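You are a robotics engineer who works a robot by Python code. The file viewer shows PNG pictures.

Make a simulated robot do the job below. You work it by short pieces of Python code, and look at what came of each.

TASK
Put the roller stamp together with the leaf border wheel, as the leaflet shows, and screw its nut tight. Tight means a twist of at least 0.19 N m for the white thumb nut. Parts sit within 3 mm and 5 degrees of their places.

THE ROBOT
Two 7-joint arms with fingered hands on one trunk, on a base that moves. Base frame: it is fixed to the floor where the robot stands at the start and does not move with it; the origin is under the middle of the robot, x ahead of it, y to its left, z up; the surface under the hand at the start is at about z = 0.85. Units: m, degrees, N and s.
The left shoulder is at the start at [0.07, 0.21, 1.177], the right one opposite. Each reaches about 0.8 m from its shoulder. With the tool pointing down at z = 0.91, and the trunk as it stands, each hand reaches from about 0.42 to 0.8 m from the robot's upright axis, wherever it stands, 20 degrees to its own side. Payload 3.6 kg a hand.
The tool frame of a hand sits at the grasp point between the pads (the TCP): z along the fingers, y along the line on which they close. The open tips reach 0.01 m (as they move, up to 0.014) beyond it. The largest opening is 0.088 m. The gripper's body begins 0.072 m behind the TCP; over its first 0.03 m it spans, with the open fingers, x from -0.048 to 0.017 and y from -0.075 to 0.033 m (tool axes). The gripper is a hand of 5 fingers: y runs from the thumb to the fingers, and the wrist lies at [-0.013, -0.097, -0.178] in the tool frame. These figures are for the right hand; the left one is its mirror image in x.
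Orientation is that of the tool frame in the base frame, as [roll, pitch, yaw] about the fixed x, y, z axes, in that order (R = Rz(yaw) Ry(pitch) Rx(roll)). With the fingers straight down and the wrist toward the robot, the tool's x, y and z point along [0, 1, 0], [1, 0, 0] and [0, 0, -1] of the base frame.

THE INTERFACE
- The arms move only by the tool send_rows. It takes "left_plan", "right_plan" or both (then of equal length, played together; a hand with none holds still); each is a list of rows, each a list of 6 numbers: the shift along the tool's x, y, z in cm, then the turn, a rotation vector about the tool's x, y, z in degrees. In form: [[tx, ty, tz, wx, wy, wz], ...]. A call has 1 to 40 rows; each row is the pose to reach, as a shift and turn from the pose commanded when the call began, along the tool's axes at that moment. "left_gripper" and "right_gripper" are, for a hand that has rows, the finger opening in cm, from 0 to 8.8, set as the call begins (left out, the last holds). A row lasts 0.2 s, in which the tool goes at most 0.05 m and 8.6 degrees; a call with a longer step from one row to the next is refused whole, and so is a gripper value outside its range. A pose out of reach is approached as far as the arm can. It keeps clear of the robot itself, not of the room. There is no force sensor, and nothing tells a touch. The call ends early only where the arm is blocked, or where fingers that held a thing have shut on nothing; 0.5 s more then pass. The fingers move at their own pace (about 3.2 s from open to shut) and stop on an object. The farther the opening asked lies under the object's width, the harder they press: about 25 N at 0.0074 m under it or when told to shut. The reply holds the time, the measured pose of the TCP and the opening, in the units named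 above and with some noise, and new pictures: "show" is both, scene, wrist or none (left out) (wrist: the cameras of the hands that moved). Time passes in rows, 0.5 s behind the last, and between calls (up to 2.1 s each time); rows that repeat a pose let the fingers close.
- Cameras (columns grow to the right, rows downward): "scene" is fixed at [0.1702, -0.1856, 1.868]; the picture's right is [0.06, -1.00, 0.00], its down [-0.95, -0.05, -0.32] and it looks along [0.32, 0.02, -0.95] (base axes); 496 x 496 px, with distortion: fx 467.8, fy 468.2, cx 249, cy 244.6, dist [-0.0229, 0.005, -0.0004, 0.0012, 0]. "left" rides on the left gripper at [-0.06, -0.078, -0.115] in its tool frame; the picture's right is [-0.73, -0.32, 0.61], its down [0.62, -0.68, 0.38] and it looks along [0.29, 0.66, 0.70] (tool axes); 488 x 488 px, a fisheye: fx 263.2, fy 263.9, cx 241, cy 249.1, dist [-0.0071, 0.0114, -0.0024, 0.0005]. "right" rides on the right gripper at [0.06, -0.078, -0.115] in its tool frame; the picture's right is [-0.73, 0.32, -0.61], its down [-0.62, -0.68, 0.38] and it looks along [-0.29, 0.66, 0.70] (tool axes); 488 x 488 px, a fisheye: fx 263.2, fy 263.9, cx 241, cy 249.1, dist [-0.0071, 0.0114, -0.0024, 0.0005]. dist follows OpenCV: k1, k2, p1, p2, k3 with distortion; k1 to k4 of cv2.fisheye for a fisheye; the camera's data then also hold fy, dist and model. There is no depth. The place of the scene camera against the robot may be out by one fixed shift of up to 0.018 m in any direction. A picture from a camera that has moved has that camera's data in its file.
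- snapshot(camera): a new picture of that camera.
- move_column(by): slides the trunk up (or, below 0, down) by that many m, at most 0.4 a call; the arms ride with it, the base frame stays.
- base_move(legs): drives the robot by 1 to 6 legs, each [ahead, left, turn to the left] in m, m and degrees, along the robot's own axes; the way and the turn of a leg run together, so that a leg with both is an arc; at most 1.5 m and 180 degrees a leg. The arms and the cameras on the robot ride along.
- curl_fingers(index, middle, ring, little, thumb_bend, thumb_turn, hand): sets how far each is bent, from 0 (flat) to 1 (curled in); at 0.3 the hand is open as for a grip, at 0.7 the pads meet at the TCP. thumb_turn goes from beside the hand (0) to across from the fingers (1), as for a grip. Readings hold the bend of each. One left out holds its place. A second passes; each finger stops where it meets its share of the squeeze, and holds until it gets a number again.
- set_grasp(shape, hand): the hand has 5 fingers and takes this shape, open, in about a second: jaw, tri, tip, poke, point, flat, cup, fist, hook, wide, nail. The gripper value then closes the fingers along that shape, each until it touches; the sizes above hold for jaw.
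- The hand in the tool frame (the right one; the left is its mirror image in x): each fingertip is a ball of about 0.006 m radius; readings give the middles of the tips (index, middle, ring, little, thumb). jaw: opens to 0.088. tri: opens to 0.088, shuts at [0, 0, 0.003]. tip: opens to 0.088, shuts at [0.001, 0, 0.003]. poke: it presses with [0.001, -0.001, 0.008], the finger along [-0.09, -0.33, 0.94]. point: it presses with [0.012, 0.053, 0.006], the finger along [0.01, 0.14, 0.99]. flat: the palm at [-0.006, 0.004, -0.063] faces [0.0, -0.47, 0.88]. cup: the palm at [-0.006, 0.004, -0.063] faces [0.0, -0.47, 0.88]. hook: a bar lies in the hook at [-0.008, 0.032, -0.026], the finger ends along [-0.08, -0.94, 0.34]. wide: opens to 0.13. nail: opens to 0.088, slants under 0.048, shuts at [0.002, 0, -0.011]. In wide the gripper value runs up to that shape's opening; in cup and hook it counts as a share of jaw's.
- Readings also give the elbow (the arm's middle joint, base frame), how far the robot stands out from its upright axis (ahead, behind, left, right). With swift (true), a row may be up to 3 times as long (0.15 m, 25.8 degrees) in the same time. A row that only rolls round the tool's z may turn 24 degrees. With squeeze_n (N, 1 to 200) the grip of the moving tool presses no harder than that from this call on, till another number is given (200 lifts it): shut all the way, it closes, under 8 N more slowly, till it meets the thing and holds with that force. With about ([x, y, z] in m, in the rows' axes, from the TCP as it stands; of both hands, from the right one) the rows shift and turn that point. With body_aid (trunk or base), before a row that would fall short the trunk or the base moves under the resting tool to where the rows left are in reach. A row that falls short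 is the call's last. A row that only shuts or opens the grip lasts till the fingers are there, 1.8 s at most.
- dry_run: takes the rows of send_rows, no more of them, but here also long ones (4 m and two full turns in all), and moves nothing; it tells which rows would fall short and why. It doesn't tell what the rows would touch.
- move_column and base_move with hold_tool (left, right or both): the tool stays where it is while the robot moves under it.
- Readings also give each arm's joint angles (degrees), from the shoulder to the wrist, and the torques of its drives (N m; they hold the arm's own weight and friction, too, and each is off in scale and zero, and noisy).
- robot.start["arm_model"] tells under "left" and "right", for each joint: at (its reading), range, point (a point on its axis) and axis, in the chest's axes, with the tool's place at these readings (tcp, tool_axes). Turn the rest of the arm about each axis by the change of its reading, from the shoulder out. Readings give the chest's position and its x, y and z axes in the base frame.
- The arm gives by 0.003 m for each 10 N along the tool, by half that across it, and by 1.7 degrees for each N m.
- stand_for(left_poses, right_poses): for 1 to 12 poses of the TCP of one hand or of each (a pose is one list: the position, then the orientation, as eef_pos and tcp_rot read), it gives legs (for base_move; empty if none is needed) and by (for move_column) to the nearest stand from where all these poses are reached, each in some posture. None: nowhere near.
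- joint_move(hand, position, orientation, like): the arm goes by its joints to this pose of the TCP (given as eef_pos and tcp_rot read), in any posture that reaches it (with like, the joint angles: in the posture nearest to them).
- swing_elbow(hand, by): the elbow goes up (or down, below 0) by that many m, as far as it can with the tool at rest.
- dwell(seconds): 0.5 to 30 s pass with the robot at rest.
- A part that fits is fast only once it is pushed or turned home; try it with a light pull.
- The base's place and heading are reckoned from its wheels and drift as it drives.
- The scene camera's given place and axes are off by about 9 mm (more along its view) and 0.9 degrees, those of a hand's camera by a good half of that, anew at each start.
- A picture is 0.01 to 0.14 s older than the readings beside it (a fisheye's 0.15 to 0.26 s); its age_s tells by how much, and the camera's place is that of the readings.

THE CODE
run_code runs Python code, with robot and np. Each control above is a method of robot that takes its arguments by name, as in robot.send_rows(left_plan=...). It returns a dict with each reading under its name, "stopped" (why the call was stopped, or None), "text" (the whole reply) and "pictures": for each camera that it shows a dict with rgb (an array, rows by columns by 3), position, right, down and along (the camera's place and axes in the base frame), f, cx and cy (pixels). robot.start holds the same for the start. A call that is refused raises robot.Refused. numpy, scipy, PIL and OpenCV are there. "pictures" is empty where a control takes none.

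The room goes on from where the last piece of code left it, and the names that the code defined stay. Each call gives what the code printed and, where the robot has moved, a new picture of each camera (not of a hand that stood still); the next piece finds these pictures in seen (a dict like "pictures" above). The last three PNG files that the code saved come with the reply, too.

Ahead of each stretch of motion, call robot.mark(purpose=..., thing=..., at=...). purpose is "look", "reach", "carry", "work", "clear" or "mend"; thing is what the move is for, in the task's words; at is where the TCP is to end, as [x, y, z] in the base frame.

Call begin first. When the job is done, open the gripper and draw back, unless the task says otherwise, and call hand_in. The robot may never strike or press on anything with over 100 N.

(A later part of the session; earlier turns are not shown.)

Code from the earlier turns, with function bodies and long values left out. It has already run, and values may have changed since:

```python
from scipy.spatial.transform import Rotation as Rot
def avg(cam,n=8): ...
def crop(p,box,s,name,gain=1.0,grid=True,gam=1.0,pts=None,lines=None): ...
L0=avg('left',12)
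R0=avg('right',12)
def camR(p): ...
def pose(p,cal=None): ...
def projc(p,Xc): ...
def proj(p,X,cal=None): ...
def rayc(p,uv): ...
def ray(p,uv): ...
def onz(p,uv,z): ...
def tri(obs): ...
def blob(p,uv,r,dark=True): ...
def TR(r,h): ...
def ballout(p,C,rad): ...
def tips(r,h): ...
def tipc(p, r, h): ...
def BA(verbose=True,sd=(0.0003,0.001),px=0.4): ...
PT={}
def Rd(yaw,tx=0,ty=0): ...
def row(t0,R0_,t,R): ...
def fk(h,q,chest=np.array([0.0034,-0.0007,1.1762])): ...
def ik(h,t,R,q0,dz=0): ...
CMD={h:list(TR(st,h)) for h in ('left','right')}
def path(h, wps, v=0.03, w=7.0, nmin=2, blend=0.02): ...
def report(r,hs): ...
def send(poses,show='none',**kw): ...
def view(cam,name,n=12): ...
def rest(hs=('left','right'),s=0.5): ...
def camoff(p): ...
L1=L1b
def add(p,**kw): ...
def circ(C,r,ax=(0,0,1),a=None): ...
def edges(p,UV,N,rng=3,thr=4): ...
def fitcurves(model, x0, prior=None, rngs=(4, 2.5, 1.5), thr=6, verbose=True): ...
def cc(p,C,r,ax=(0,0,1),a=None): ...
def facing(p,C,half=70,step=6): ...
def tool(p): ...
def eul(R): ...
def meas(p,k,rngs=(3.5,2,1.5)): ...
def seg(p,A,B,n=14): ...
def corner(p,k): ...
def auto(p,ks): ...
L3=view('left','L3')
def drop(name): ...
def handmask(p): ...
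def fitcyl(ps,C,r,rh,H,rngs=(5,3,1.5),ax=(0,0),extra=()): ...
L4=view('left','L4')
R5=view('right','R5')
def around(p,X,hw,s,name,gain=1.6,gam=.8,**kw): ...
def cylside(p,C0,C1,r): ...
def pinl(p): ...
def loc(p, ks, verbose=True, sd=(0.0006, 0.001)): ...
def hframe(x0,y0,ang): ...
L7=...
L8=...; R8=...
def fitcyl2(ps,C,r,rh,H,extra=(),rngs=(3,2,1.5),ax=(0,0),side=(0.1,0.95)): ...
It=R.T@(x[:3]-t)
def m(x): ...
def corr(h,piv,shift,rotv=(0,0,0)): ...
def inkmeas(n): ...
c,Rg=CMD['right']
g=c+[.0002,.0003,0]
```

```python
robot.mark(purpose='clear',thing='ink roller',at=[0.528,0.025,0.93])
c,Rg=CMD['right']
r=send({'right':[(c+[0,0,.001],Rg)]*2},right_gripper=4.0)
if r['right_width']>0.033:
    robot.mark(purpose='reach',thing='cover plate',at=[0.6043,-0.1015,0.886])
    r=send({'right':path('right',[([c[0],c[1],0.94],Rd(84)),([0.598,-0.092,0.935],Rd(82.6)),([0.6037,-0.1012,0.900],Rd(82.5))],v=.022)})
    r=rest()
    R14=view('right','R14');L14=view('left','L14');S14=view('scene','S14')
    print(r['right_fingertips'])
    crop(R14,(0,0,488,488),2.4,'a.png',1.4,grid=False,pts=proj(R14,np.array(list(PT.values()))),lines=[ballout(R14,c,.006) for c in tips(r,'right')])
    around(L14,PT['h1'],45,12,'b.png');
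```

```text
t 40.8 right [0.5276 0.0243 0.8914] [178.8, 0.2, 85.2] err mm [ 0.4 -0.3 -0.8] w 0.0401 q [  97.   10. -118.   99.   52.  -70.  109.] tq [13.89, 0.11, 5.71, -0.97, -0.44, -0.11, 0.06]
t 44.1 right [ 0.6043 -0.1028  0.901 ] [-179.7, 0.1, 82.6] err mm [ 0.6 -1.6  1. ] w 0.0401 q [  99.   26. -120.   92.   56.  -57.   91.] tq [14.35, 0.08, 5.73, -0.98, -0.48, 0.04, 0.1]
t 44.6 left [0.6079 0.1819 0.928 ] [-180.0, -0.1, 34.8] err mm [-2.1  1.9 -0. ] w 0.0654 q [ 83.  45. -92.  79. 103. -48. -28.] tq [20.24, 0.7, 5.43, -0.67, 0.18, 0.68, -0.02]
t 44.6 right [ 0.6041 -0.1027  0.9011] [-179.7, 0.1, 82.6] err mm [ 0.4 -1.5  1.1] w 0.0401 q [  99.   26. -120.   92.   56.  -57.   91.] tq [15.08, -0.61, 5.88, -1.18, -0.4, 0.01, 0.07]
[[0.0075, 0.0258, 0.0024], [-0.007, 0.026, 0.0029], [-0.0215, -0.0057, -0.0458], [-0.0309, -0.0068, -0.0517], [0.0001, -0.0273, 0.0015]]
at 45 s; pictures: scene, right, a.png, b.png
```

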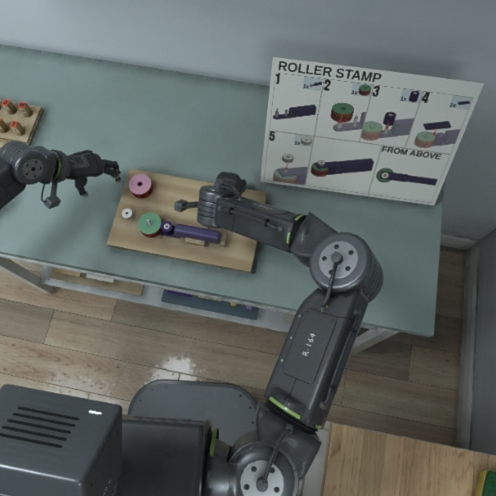

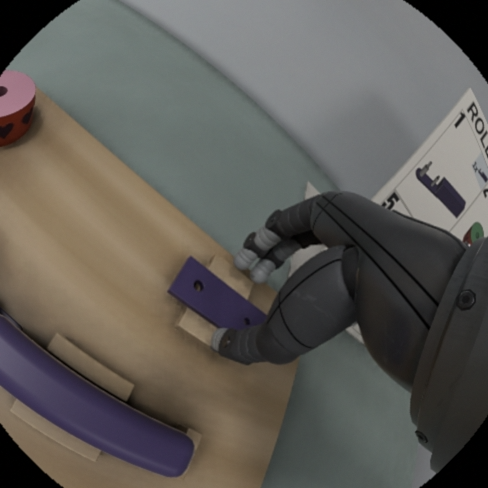

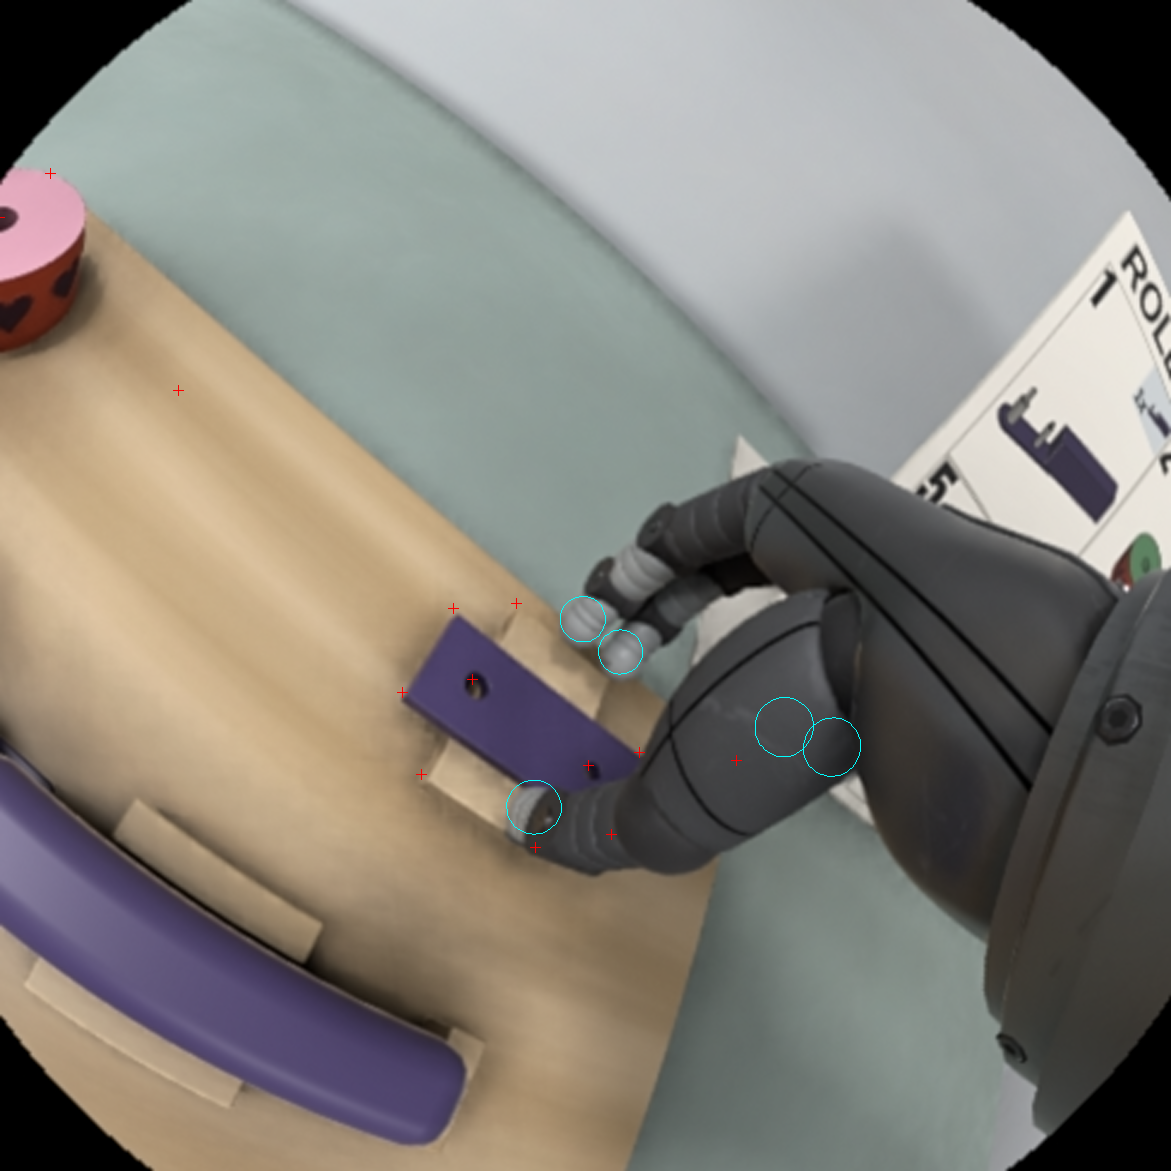

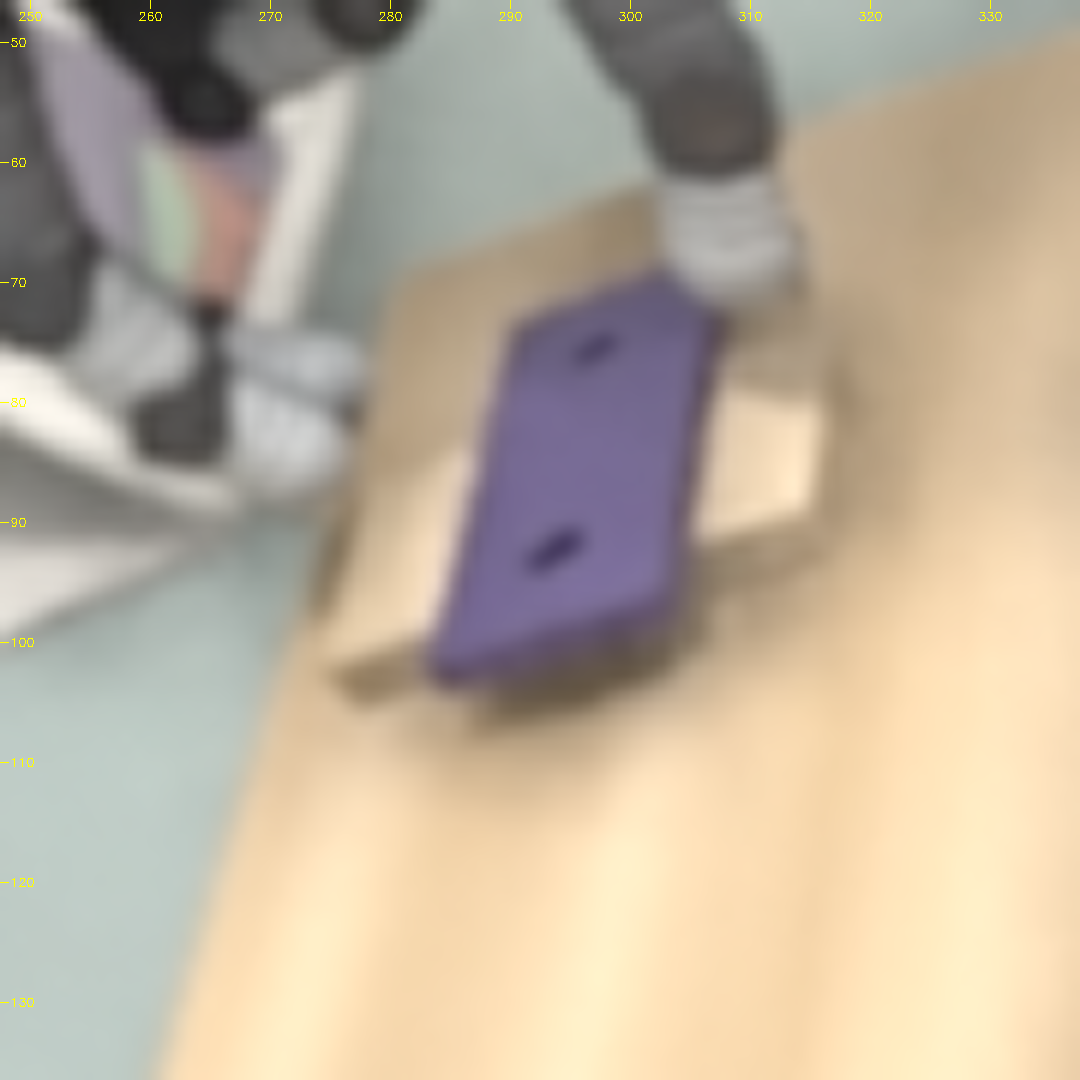

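```python
add(R14,h1=(198.4,285.7),h2=(247.3,321.2));BA(False,sd=(0.0007,0.001))
auto(R14,['h1','h2','pink']);auto(L14,['wh','pink','nut','cNL','h1','h2','cNR'])
BA(False,sd=(0.0007,0.001))
print(R14['d'],tool(R14)[0],PT['h1'],PT['h2'],PT['wh'],PT['cNL'])
c0=(PT['h1']+PT['h2'])/2;u=PT['h1']-PT['h2'];print(np.linalg.norm(u));u/=np.linalg.norm(u);n=np.array([u[1],-u[0],0]);print(np.degrees(np.arctan2(u[1],u[0])))
# block: x = [top z, near n, far n, left u]
def m(x):
    Z=np.array([c0[0],c0[1],x[0]]);o=[]
    for p in (R14,L1,L3,L0,L4,L7,R5,R8,L8,R0):
        o.append(seg(p,Z+n*x[1]+u*.015,Z+n*x[1]+u*(-.002 if p is R14 else -.014)))
    for p in (R14,L1,L3,L0):
        o.append(seg(p,Z+n*x[2]+u*.015,Z+n*x[2]-u*.01))
    for p in (R14,L1,L3,L0,L4,L7,L8,L14):
        o.append(seg(p,Z+u*x[3]-n*.018,Z+u*x[3]-n*.028))
    return o
xk=fitcurves(m,[.878,-.027,.033,.018],rngs=(3,2,1.5),thr=2)
# plate: half width, left end, thickness
def mp(x):
    Z=np.array([c0[0],c0[1],c0[2]]);o=[];T=np.array([0,0,x[2]])
    for p in (R14,L1,L3,L0,L4,L7,L8,R0,L14):
        o.append(seg(p,Z+n*x[0]+u*.03,Z+n*x[0]-u*.02))
        o.append(seg(p,Z-T-n*x[0]+u*.03,Z-T-n*x[0]-u*(.0 if p is R14 else .02)))
        if p is not R0: o.append(seg(p,Z-T+u*x[1]-n*.011,Z-T+u*x[1]+n*.011))
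        else: o.append(seg(p,Z+u*x[1]-n*.011,Z+u*x[1]+n*.011))
    for p in (L1,L3,L0,L4): o.append(seg(p,Z-u*x[3]-n*.011,Z-u*x[3]+n*.011))
    return o
xq=fitcurves(mp,[.014,.0345,.004,.0345],rngs=(3,2,1.5),thr=3)
around(R14,c0,65,9,'a.png',lines=[proj(R14,c[1]) for c in m(xk)+mp(xq) if c[0] is R14]);
around(L7,c0,45,12,'b.png',lines=[proj(L7,c[1]) for c in m(xk)+mp(xq) if c[0] is L7]);
def tipsv(p):
    t,R=tool(p);return t+np.array(p['r'][p['cam']+'_fingertips'])@R.T
print(tipsv(R14))
around(L14,PT['h1'],45,12,'c.png',lines=[ballout(L14,c,.006) for c in tipsv(R14)]);
```

```text
{'h1': [-0.4, -0.2], 'h2': [-0.2, -0.2], 'pink': [-0.8, -0.5]}
{'wh': [0.6, 0.9], 'pink': [0.2, 0.8], 'nut': [0.2, 1.1], 'cNL': [0.1, 1.4], 'h1': [0.3, 0.4], 'h2': [0.7, 1.4], 'cNR': [0.5, -0.0]}
[ 0.001   0.0012 -0.0005  0.0003 -0.0001 -0.0001] [ 0.6034 -0.1017  0.9009] [ 0.6066 -0.0814  0.883 ] [ 0.6014 -0.1217  0.8829] [0.5334 0.0651 0.8998] [0.4864 0.1664 0.869 ]
0.040583029660859395
82.70122297405007
fit [ 0.8772 -0.0264  0.0334  0.0183] +- [0.0001 0.0001 0.0001 0.0001] n [14, 14, 14, 14, 14, 14, 14, 14, 14, 14, 13, 14, 14, 14, 14, 13, 12, 12, 14, 13, 13, 13] med px 0.10
fit [0.0138 0.0341 0.0045 0.0351] +- [0.     0.0001 0.0001 0.0001] n [14, 14, 14, 14, 12, 14, 14, 14, 14, 14, 14, 14, 14, 12, 14, 14, 13, 13, 14, 11, 2, 13, 14, 14, 14, 12, 2, 14, 14, 14, 14] med px 0.10
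[[ 0.6299 -0.0976  0.8984]
 [ 0.6283 -0.112   0.8979]
 [ 0.5952 -0.1223  0.9468]
 [ 0.5929 -0.1314  0.9527]
 [ 0.5763 -0.0981  0.8995]]
at 45 s; pictures: a.png, b.png, c.png
```

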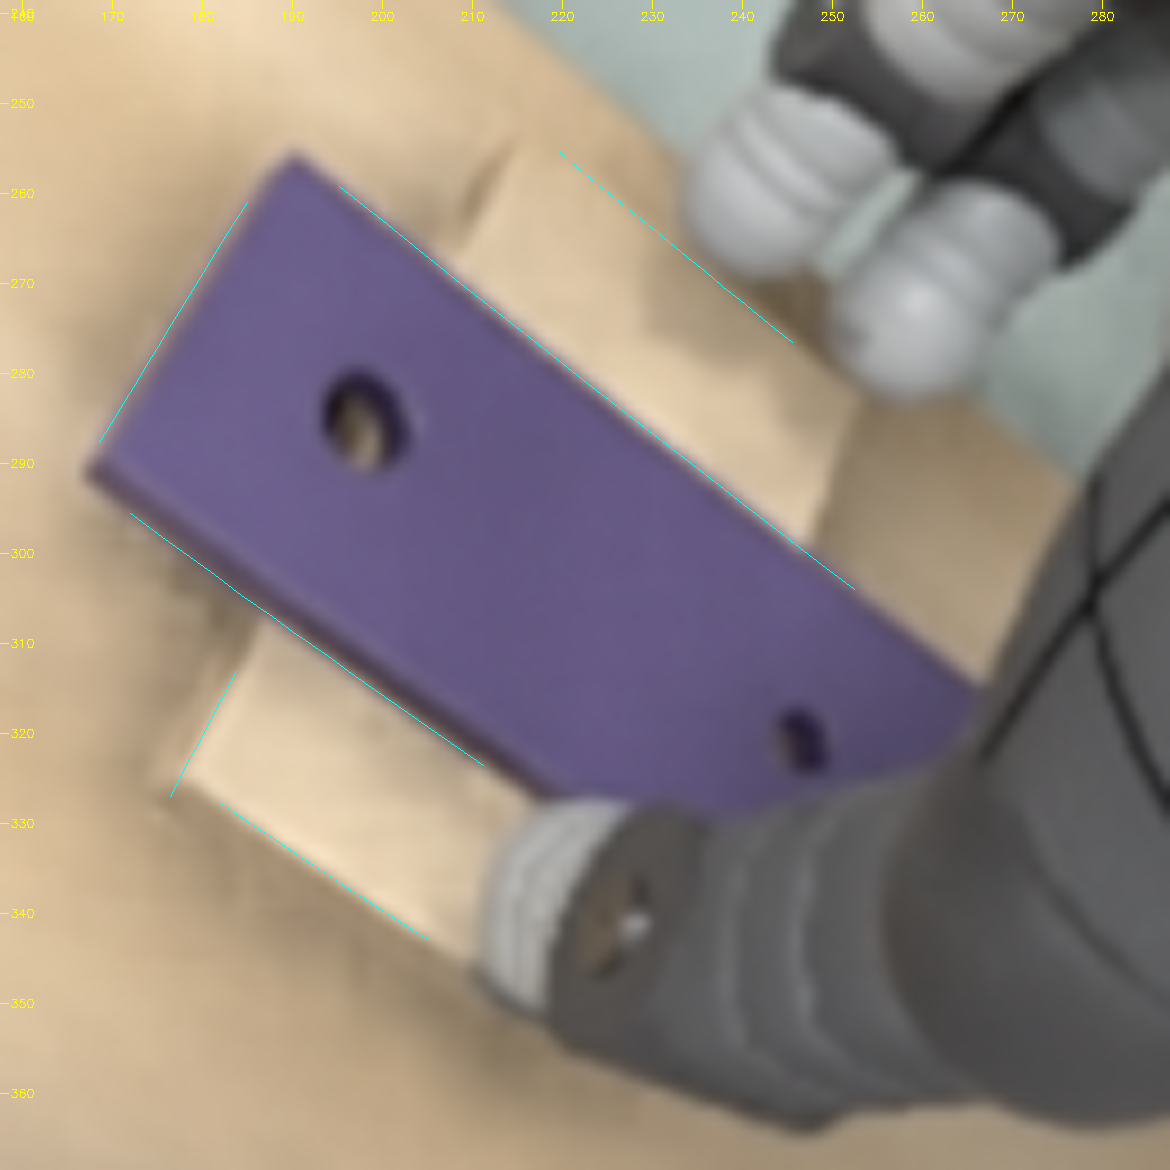

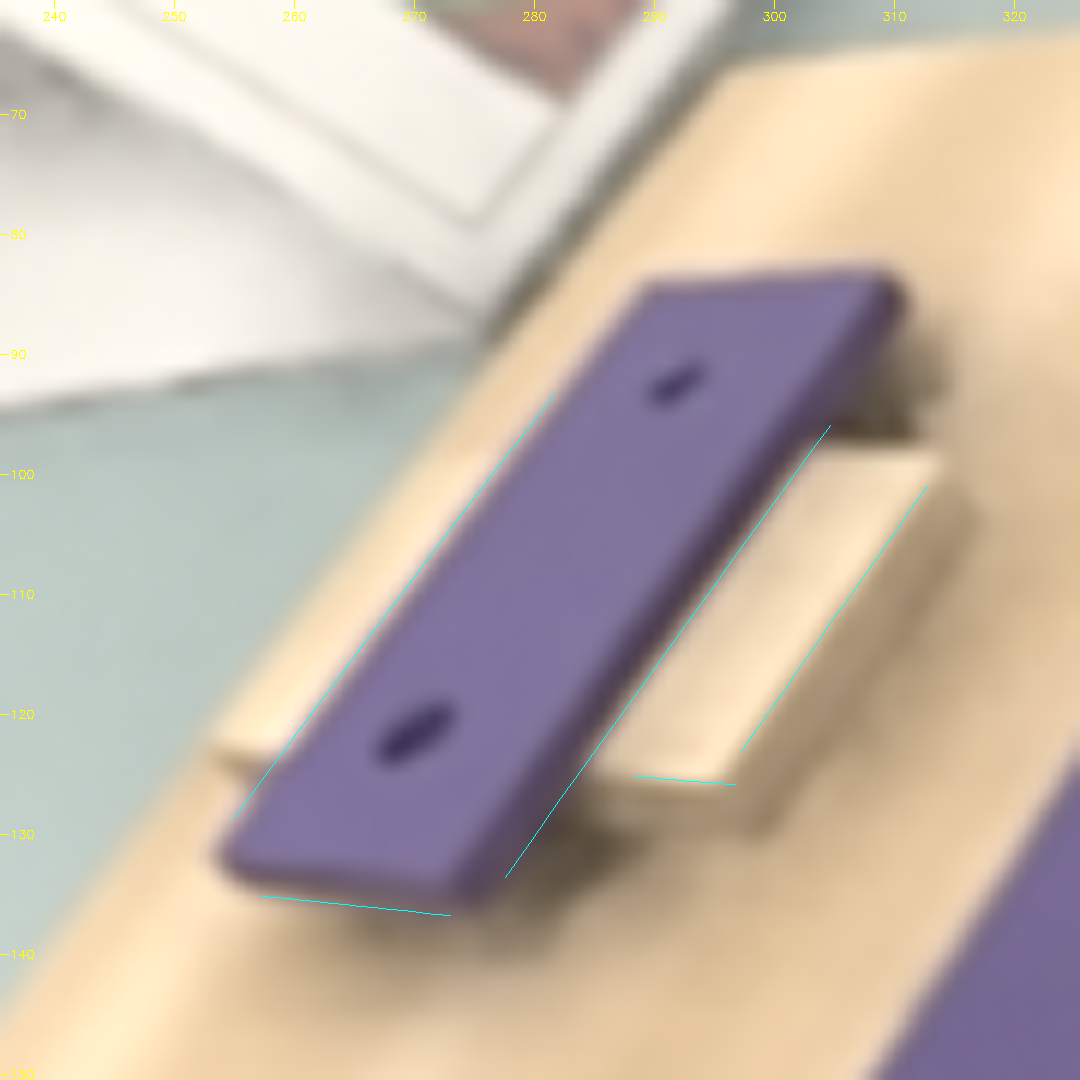

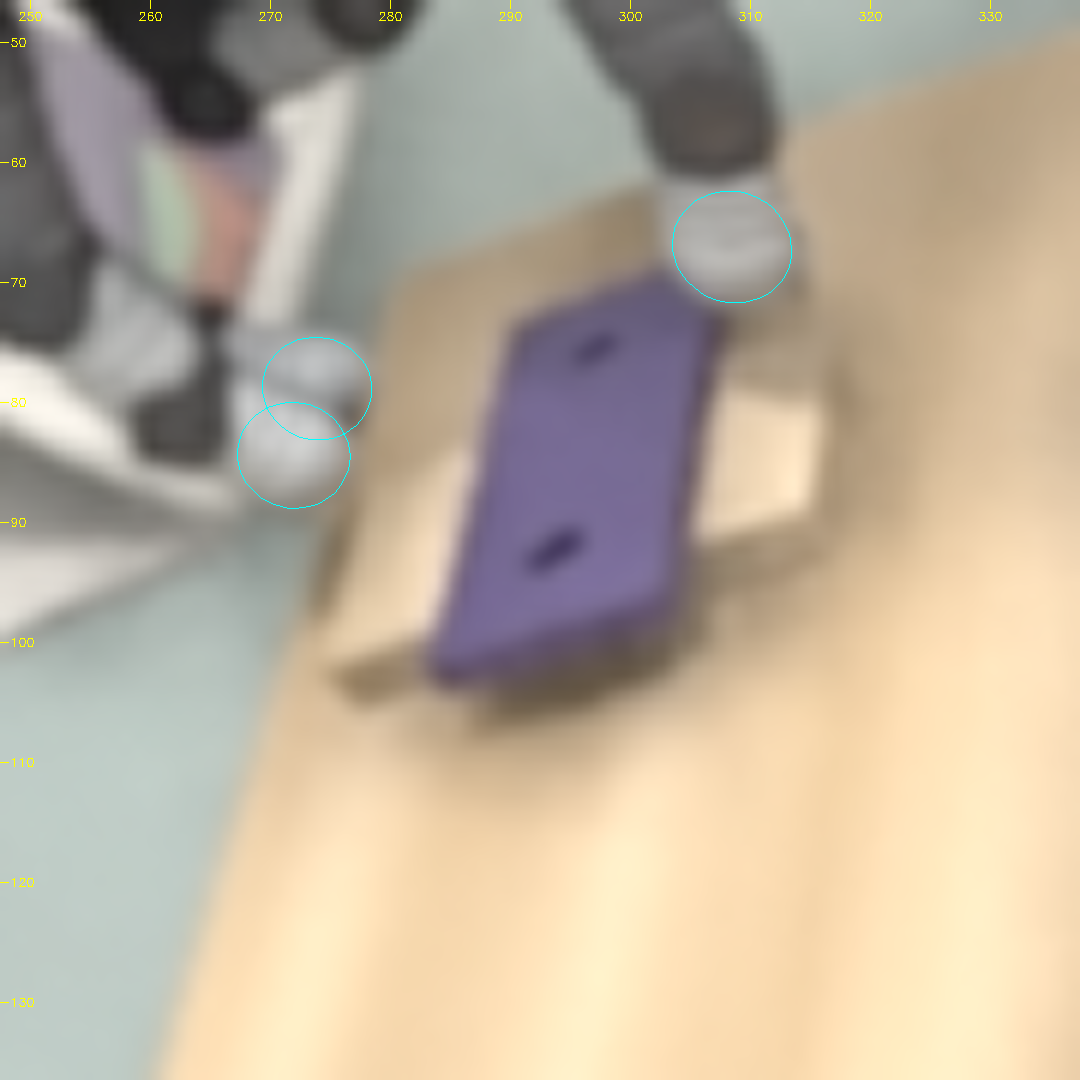

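```python
c,Rg=CMD['right'];g=np.array([c[0]+.0006,c[1]+.0002,0.8848])
r=send({'right':path('right',[(g,Rg)],v=.005)},right_gripper=3.6)
print(r['right_fingertips'])
r=send({'right':[(g,Rg)]},right_gripper=1.6,squeeze_n=8)
r=rest(['right']);print(r['right_fingertips'])
R15=view('right','R15');L15=view('left','L15')
loc(L15,['wh','pink','nut','cNL','cNR'])
print(tool(R15)[0])
around(R15,c0,65,9,'a.png');around(L15,PT['h1'],45,12,'b.png');
```

```text
t 45.8 right [ 0.6036 -0.1009  0.8875] [-179.9, 0.0, 82.8] err mm [-0.7  0.1  2.7] w 0.0362 q [  98.   25. -121.   91.   54.  -56.   93.] tq [12.25, 0.21, 4.02, -1.17, -0.05, -0.02, 0.04]
[[0.0079, 0.0228, 0.0026], [-0.0071, 0.0237, 0.0025], [-0.0215, -0.0057, -0.0458], [-0.0309, -0.0068, -0.0517], [0.0, -0.0243, 0.0018]]
t 47.2 right [ 0.6038 -0.1013  0.8876] [-179.8, 0.0, 82.7] err mm [-0.5 -0.3  2.8] w 0.0243 q [  98.   25. -121.   91.   55.  -56.   92.] tq [12.07, -0.12, 3.94, -0.64, -0.03, 0.01, 0.05]
t 47.7 right [ 0.6038 -0.1013  0.8876] [-179.8, 0.0, 82.7] err mm [-0.5 -0.3  2.8] w 0.0233 q [  98.   25. -121.   91.   55.  -56.   92.] tq [12.07, -0.5, 4.02, -0.73, 0.08, 0.02, 0.01]
[[0.0067, 0.0172, 0.0033], [-0.0064, 0.016, 0.003], [-0.0204, -0.0056, -0.0507], [-0.03, -0.0057, -0.0567], [0.0004, -0.019, 0.0016]]
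L15 d [ 0.13 -0.74  0.14] [ 0.01 -0.01  0.04] res [0.2 0.  0.1 0.1 0.3] tcp [0.6081 0.1809 0.9278]
[ 0.6043 -0.101   0.8874]
at 48 s; pictures: scene, right, a.png, b.png
```

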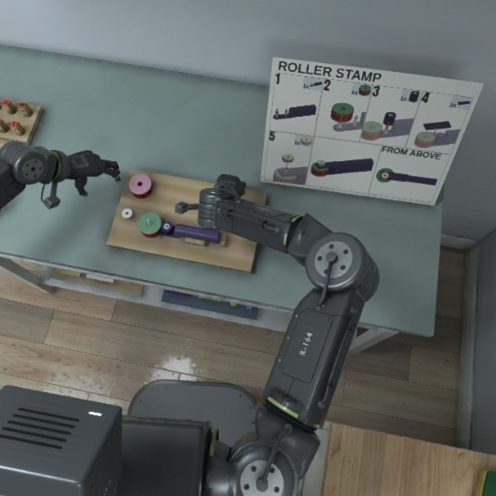

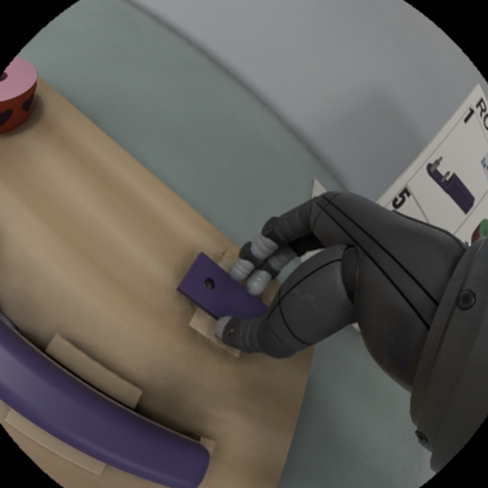

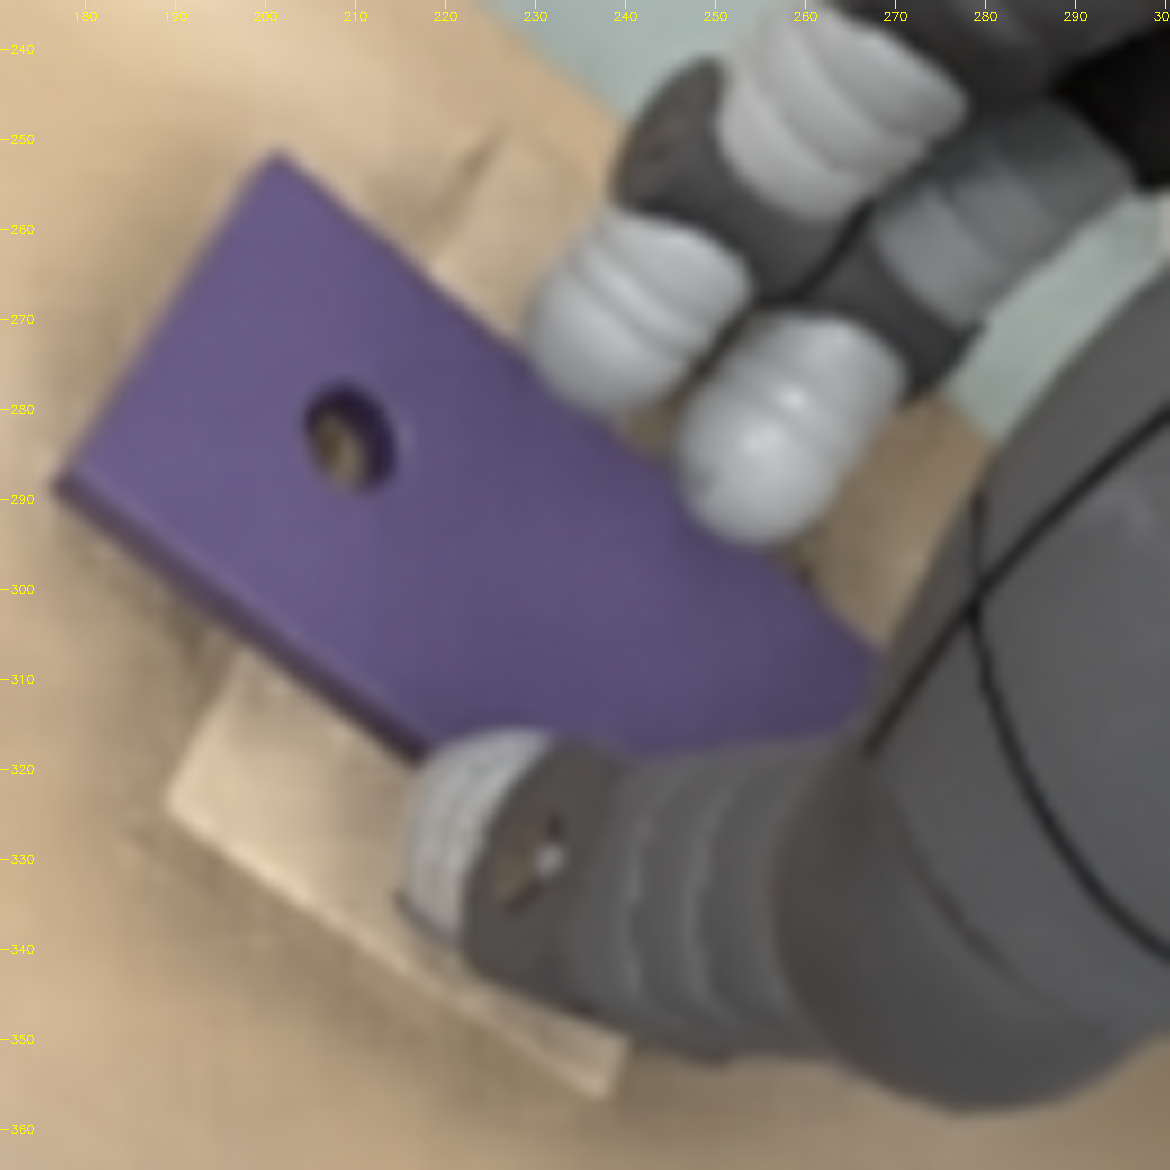

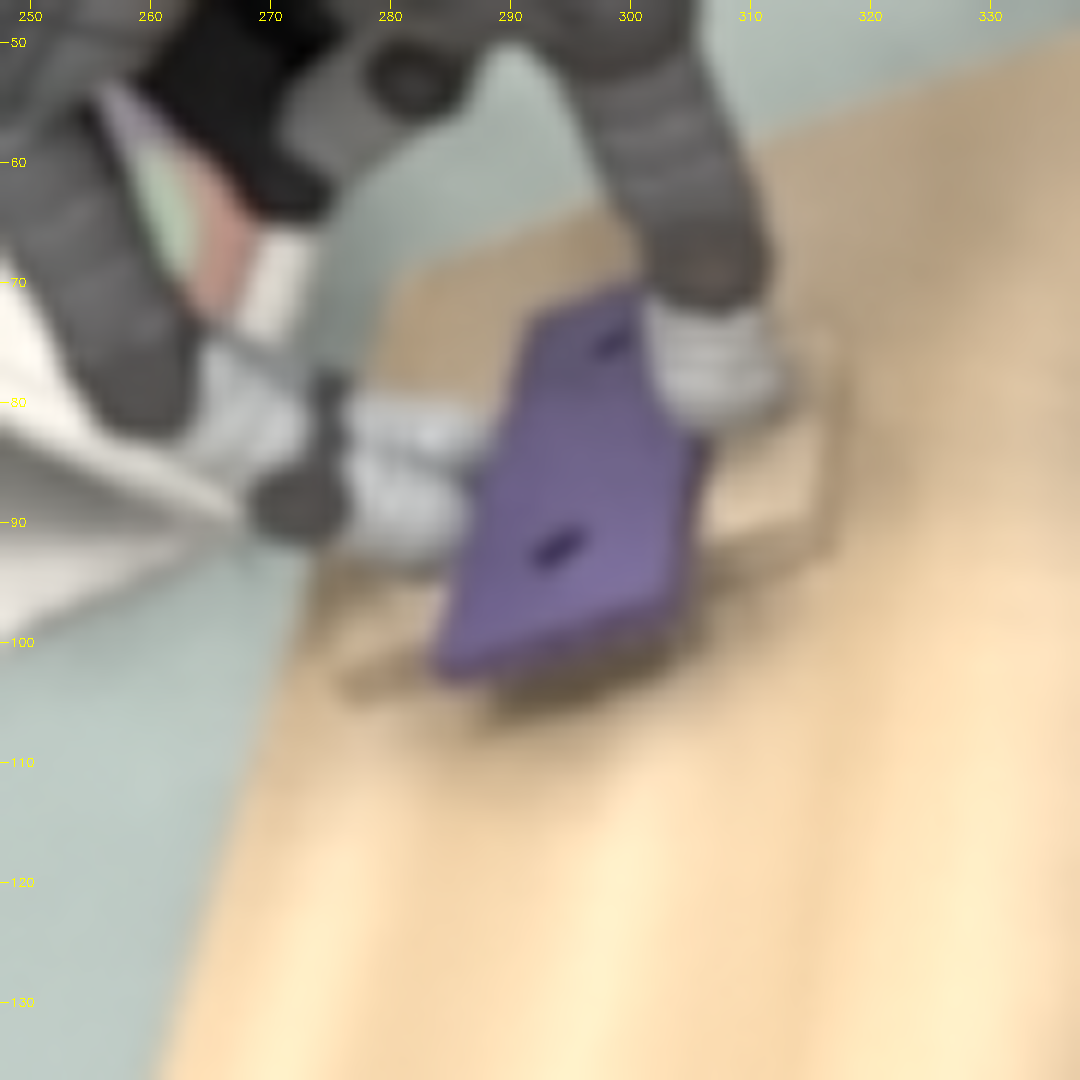

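```python
robot.mark(purpose='carry',thing='cover plate',at=[0.532,0.045,0.910])
c,Rg=CMD['right']
r=send({'right':[(c+[0,0,z],Rg) for z in (.002,.005,.009,.012)]})
r=rest(['right']);print(r['right_fingertips'])
R16=view('right','R16');L16=view('left','L16')
loc(L16,['wh','pink','nut','cNL','cNR'])
print(tool(R16)[0])
crop(R16,(171,235,301,365),9,'a.png',1.6,gam=.8);around(L16,PT['h1'],45,12,'b.png');
```

```text
t 49.1 right [ 0.6025 -0.1021  0.8964] [-179.8, -0.1, 82.6] err mm [-1.8 -1.1 -0.4] w 0.0183 q [  99.   26. -121.   92.   55.  -57.   92.] tq [14.96, -1.01, 5.79, -1.34, -0.34, 0.01, 0.04]
t 49.6 right [ 0.6024 -0.1022  0.8963] [-179.8, -0.1, 82.6] err mm [-1.9 -1.2 -0.5] w 0.018 q [  99.   26. -121.   92.   55.  -57.   92.] tq [14.61, -0.38, 5.81, -1.36, -0.39, 0.04, 0.05]
[[0.0072, 0.0109, 0.0025], [-0.0082, 0.0154, 0.0028], [-0.0209, -0.0034, -0.0554], [-0.0313, -0.0052, -0.0586], [0.0007, -0.0129, 0.0022]]
L16 d [ 0.07 -0.72  0.15] [ 0.01 -0.01  0.05] res [0.2 0.  0.1 0.1 0.3] tcp [0.6084 0.1808 0.9277]
[ 0.6036 -0.101   0.8974]
at 50 s; pictures: scene, right, a.png, b.png
```

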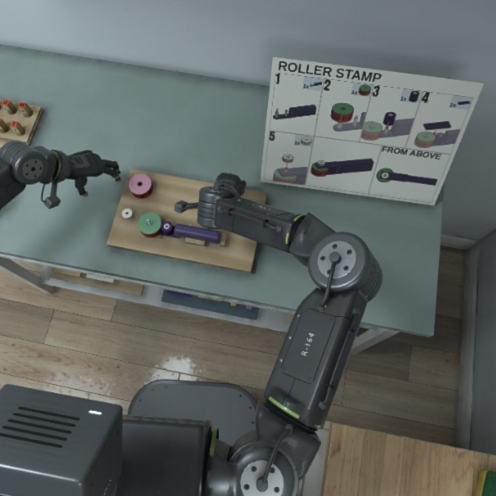

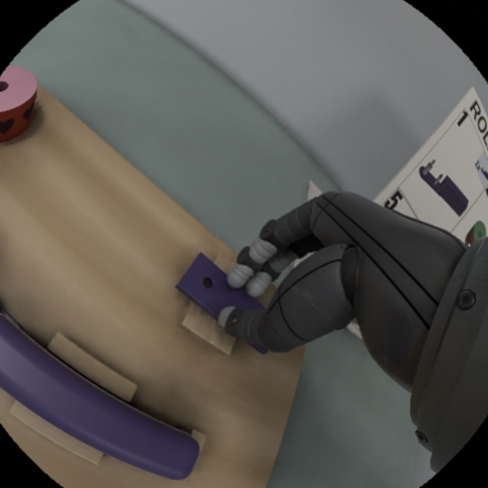

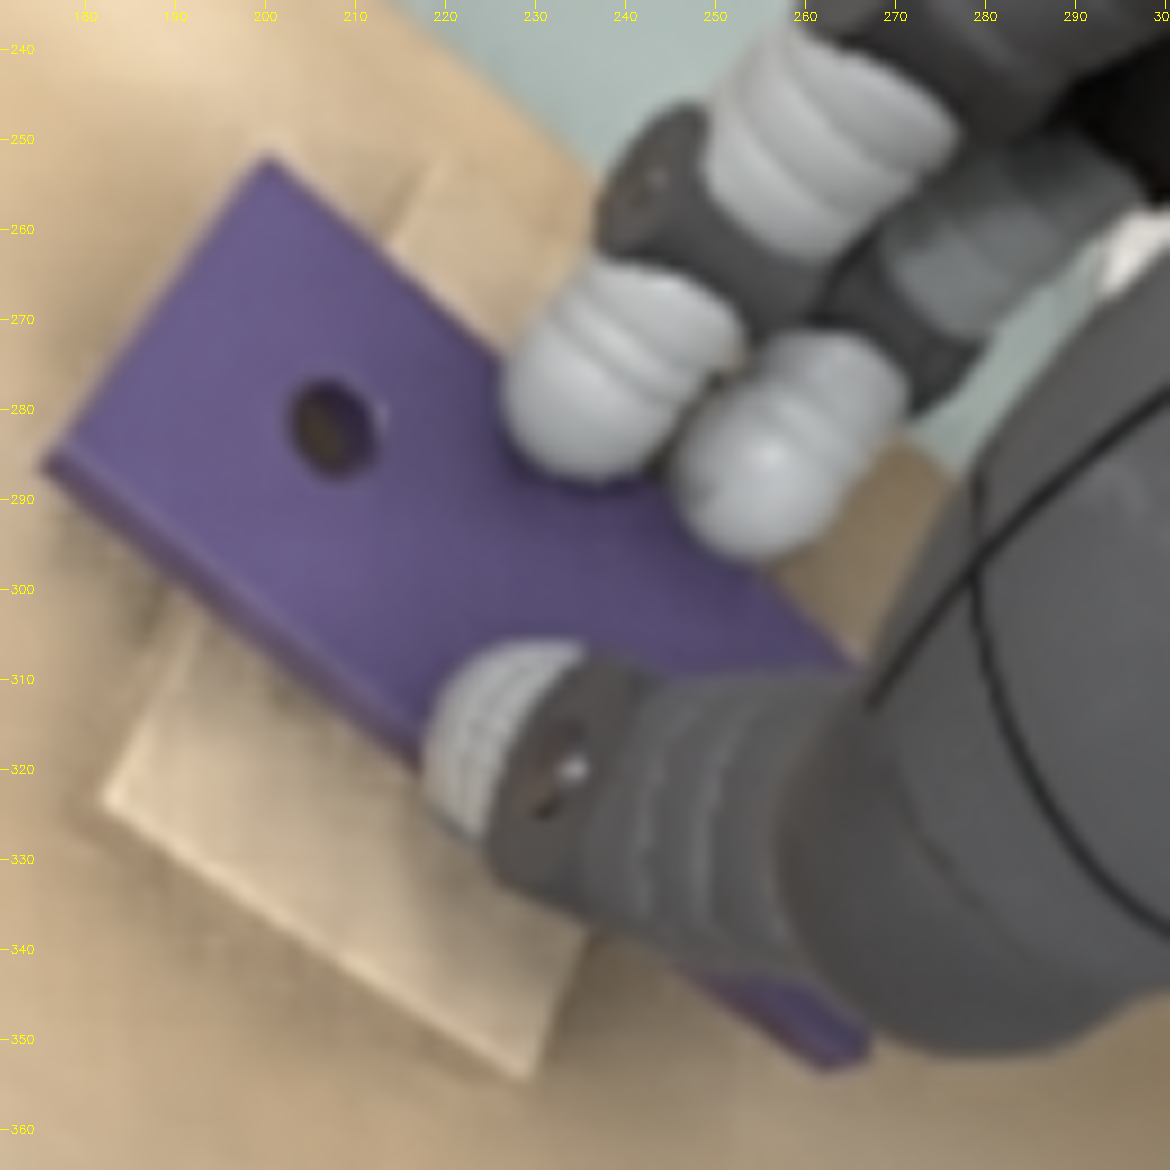

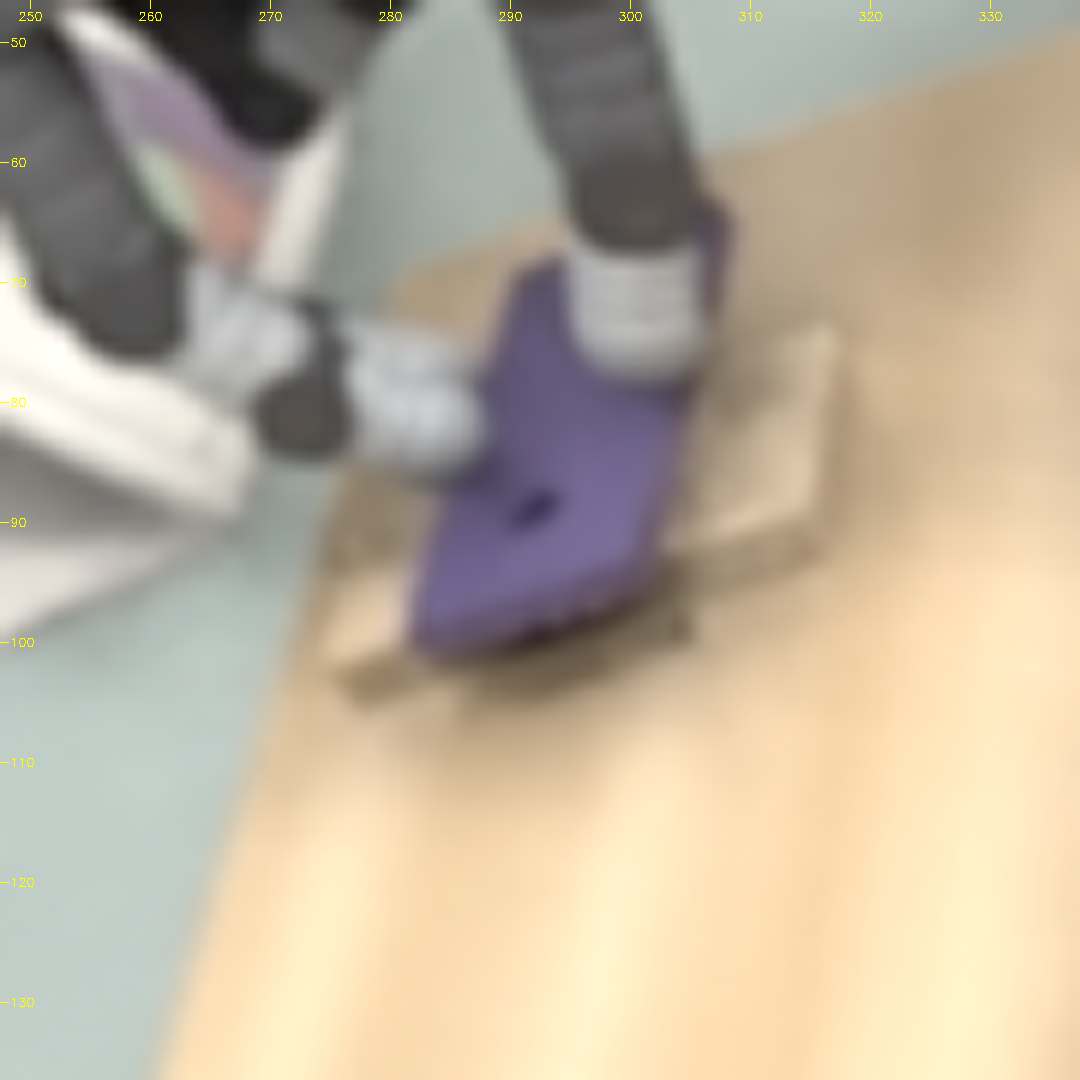

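```python
PW,PL1,PL2,PTH,HS=.0138,.0341,.0351,.0045,.0203
def plR(x): return Rot.from_euler('xyz',x[3:6]).as_matrix()   # plate x: toward large hole, z up
def platecurves(p,x,holes=(1,1),spans=None):
    R=plR(x);C=np.array(x[:3]);o=R.T@(pose(p)[0]-C);W=lambda v:C+R@np.array(v);out=[]
    sp={'+y':(-.03,.03),'-y':(-.03,.03),'+x':(-.011,.011),'-x':(-.011,.011)};sp.update(spans or {})
    for k,s in (('+y',1),('-y',-1)):
        z=-PTH if o[1]*s>PW else 0
        if sp[k]: out.append(seg(p,W([sp[k][0],s*PW,z]),W([sp[k][1],s*PW,z]),16))
    for k,L in (('+x',PL1),('-x',-PL2)):
        z=-PTH if o[0]*np.sign(L)>abs(L) else 0
        if sp[k]: out.append(seg(p,W([L,sp[k][0],z]),W([L,sp[k][1],z]),12))
    if holes[0]: out.append(cc(p,W([HS,0,0]),.0034,R[:,2],a=np.arange(0,360,15)))
    if holes[1]: out.append(cc(p,W([-HS,0,0]),.0022,R[:,2],a=np.arange(0,360,20)))
    return out
# block gives the right camera's place
bz,bn0,bn1,bu=xk
def blockloc(p):
    Z=np.array([c0[0],c0[1],bz])
    def m(x): return [seg(p,Z-x+n*bn0+u*.015,Z-x+n*bn0-u*.0),seg(p,Z-x+u*bu-n*.02,Z-x+u*bu-n*.026),cc(p,PT['pink']-x,.0262,a=np.arange(200,360,8)),seg(p,PT['cFL']*.7+PT['cFR']*.3-x,PT['cFL']*.5+PT['cFR']*.5-x),seg(p,PT['cNR']*.6+PT['cFR']*.4-x,PT['cNR']*.85+PT['cFR']*.15-x)]
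    p['d']=np.zeros(6);x=fitcurves(m,[0,0,0],prior=[.001]*3,rngs=(4,2,1.5),thr=2);p['d']=np.r_[x,0,0,0];print(tool(p)[0])
blockloc(R16)
H1,e=tri([(R16,(207.4,282.2)),(L16,(291.9,88.8))]);print(H1,e)
for a,b in (((200.2,251.2),(281.6,99.0)),((177.3,284),(300.5,93.3)),((267.5,350),(307.5,63))): print(tri([(R16,a),(L16,b)]))
x0=np.r_[H1-u*HS,0,0,np.radians(78)]
def m(x): return platecurves(R16,x,(1,0),{'-x':None,'+y':(.008,.03),'-y':(.015,.03)})+platecurves(L16,x,(1,0),{'-x':(-.012,-.006),'+y':(.005,.03),'-y':(.015,.03)})
xpl=fitcurves(m,x0,prior=[.003]*3+[.1]*3,rngs=(4,2,1.5),thr=3);print(np.degrees(xpl[3:]),(xpl[:3]-c0)@u,(xpl[:3]-c0)@n)
crop(R16,(171,235,301,365),8,'a.png',1.6,gam=.8,lines=[proj(R16,c[1]) for c in platecurves(R16,xpl)]);
```

```text
fit [-0.0004 -0.0002 -0.0005] +- [0.0001 0.     0.0001] n [14, 14, 15, 14, 8] med px 0.10
[ 0.6032 -0.1012  0.8969]
[ 0.6061 -0.0821  0.8883] [[-0.0, 0.0], [-0.0, -0.0]]
(array([ 0.622 , -0.0713,  0.8871]), [[-0.6, 0.9], [-0.6, -0.1]])
(array([ 0.5956, -0.0663,  0.8868]), [[-0.4, 0.7], [-0.4, 0.0]])
(array([ 0.5834, -0.135 ,  0.8886]), [[-0.7, 1.6], [-0.8, 0.1]])
fit [ 0.6026 -0.1027  0.8877  0.0167  0.0185  1.3693] +- [0.0001 0.0001 0.0001 0.0062 0.0032 0.0054] n [16, 16, 12, 24, 8, 16, 9, 12, 18] med px 0.10
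[ 0.959   1.0572 78.4556] -0.001313454248230563 -0.0012368318626914008
at 50 s; pictures: a.png
```

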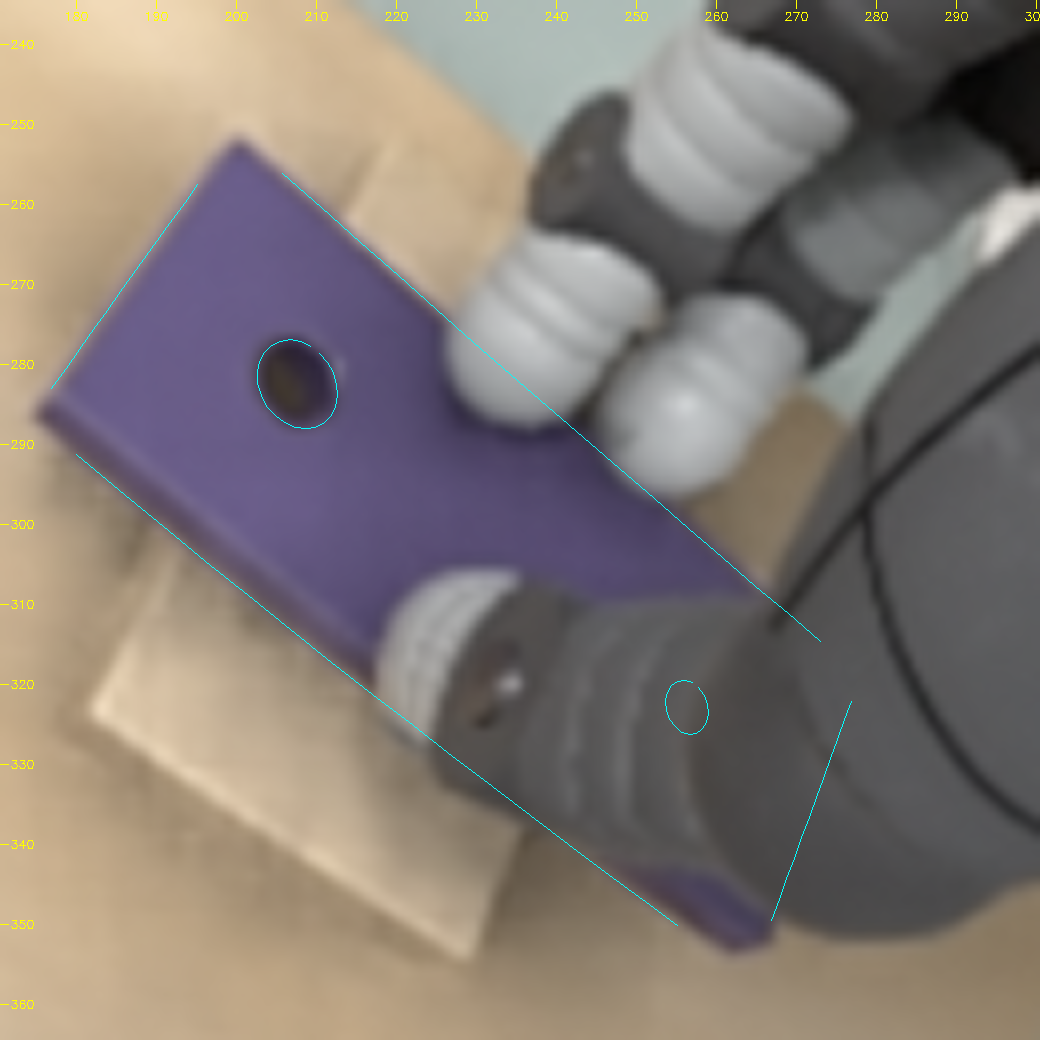

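```python
robot.mark(purpose='mend',thing='cover plate',at=[0.600,-0.132,0.883])
c,Rg=CMD['right'];g=c-u*.0085;g[2]=c[2]
r=send({'right':path('right',[(g+[0,0,-.002],Rd(85.5)),(g+[0,0,-.0058],Rd(86))],v=.003,w=1.5,blend=.002)})
r=send({'right':[tuple(CMD['right'])]},right_gripper=4.2)
r=rest(['right']);print(r['right_fingertips'])
R17=view('right','R17');L17=view('left','L17')
loc(L17,['wh','pink','nut','cNL','cNR']);blockloc(R17)
x0=np.r_[xpl[:2]-u[:2]*.0085,.883,0,0,np.radians(82)]
def m(x): return platecurves(R17,x,(1,0),{'-x':None,'+y':(-.02,.03),'-y':(.005,.03)})+platecurves(L17,x,(1,1),{'-x':(-.012,0),'+y':(.005,.03),'-y':(-.02,.03)})
xpl=fitcurves(m,x0,prior=[.003]*3+[.1]*3,rngs=(5,3,1.5),thr=3);print(np.degrees(xpl[3:]),(xpl[:3]-c0)@u,(xpl[:3]-c0)@n)
crop(R17,(160,235,290,365),8,'a.png',1.6,gam=.8,lines=[proj(R17,c[1]) for c in platecurves(R17,xpl)]);around(L17,PT['h1'],45,10,'b.png',lines=[proj(L17,c[1]) for c in platecurves(L17,xpl)]);
```

```text
t 51.3 right [ 0.6028 -0.1118  0.8914] [180.0, 0.1, 85.8] err mm [-0.4 -2.4  0.4] w 0.0195 q [  98.   28. -121.   93.   54.  -54.   89.] tq [13.62, -0.3, 4.95, -1.18, -0.22, -0.09, 0.02]
t 52.6 right [ 0.6039 -0.111   0.8909] [180.0, 0.1, 85.7] err mm [ 0.7 -1.6 -0.1] w 0.0426 q [  98.   28. -121.   93.   54.  -54.   89.] tq [14.04, -0.88, 5.7, -1.48, -0.28, 0.11, 0.01]
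t 53.1 right [ 0.6039 -0.1109  0.8908] [-179.9, 0.1, 85.7] err mm [ 0.7 -1.5 -0.2] w 0.0426 q [  98.   28. -121.   93.   54.  -54.   89.] tq [14.62, -0.37, 5.77, -1.28, -0.37, 0.07, 0.05]
[[0.0072, 0.0272, 0.0026], [-0.0079, 0.0266, 0.0037], [-0.0215, -0.0062, -0.0465], [-0.0305, -0.0065, -0.0521], [0.0001, -0.0275, 0.002]]
L17 d [ 0.11 -0.77  0.12] [ 0.   -0.01  0.04] res [0.2 0.  0.1 0.1 0.2] tcp [0.6085 0.1808 0.9277]
fit [0.0014 0.0002 0.0009] +- [0.0001 0.     0.0001] n [14, 14, 16, 14, 6] med px 0.11
[ 0.6035 -0.1101  0.8911]
fit [ 0.6061 -0.1117  0.8796 -0.0794  0.0625  1.5977] +- [0.0002 0.0002 0.0001 0.0183 0.004  0.0084] n [3, 2, 6, 7, 7, 4, 10, 12, 16, 14] med px 0.23
[-4.547   3.5837 91.544 ] -0.009801709631128898 0.0034181322171664232
at 53 s; pictures: scene, right, a.png, b.png
```

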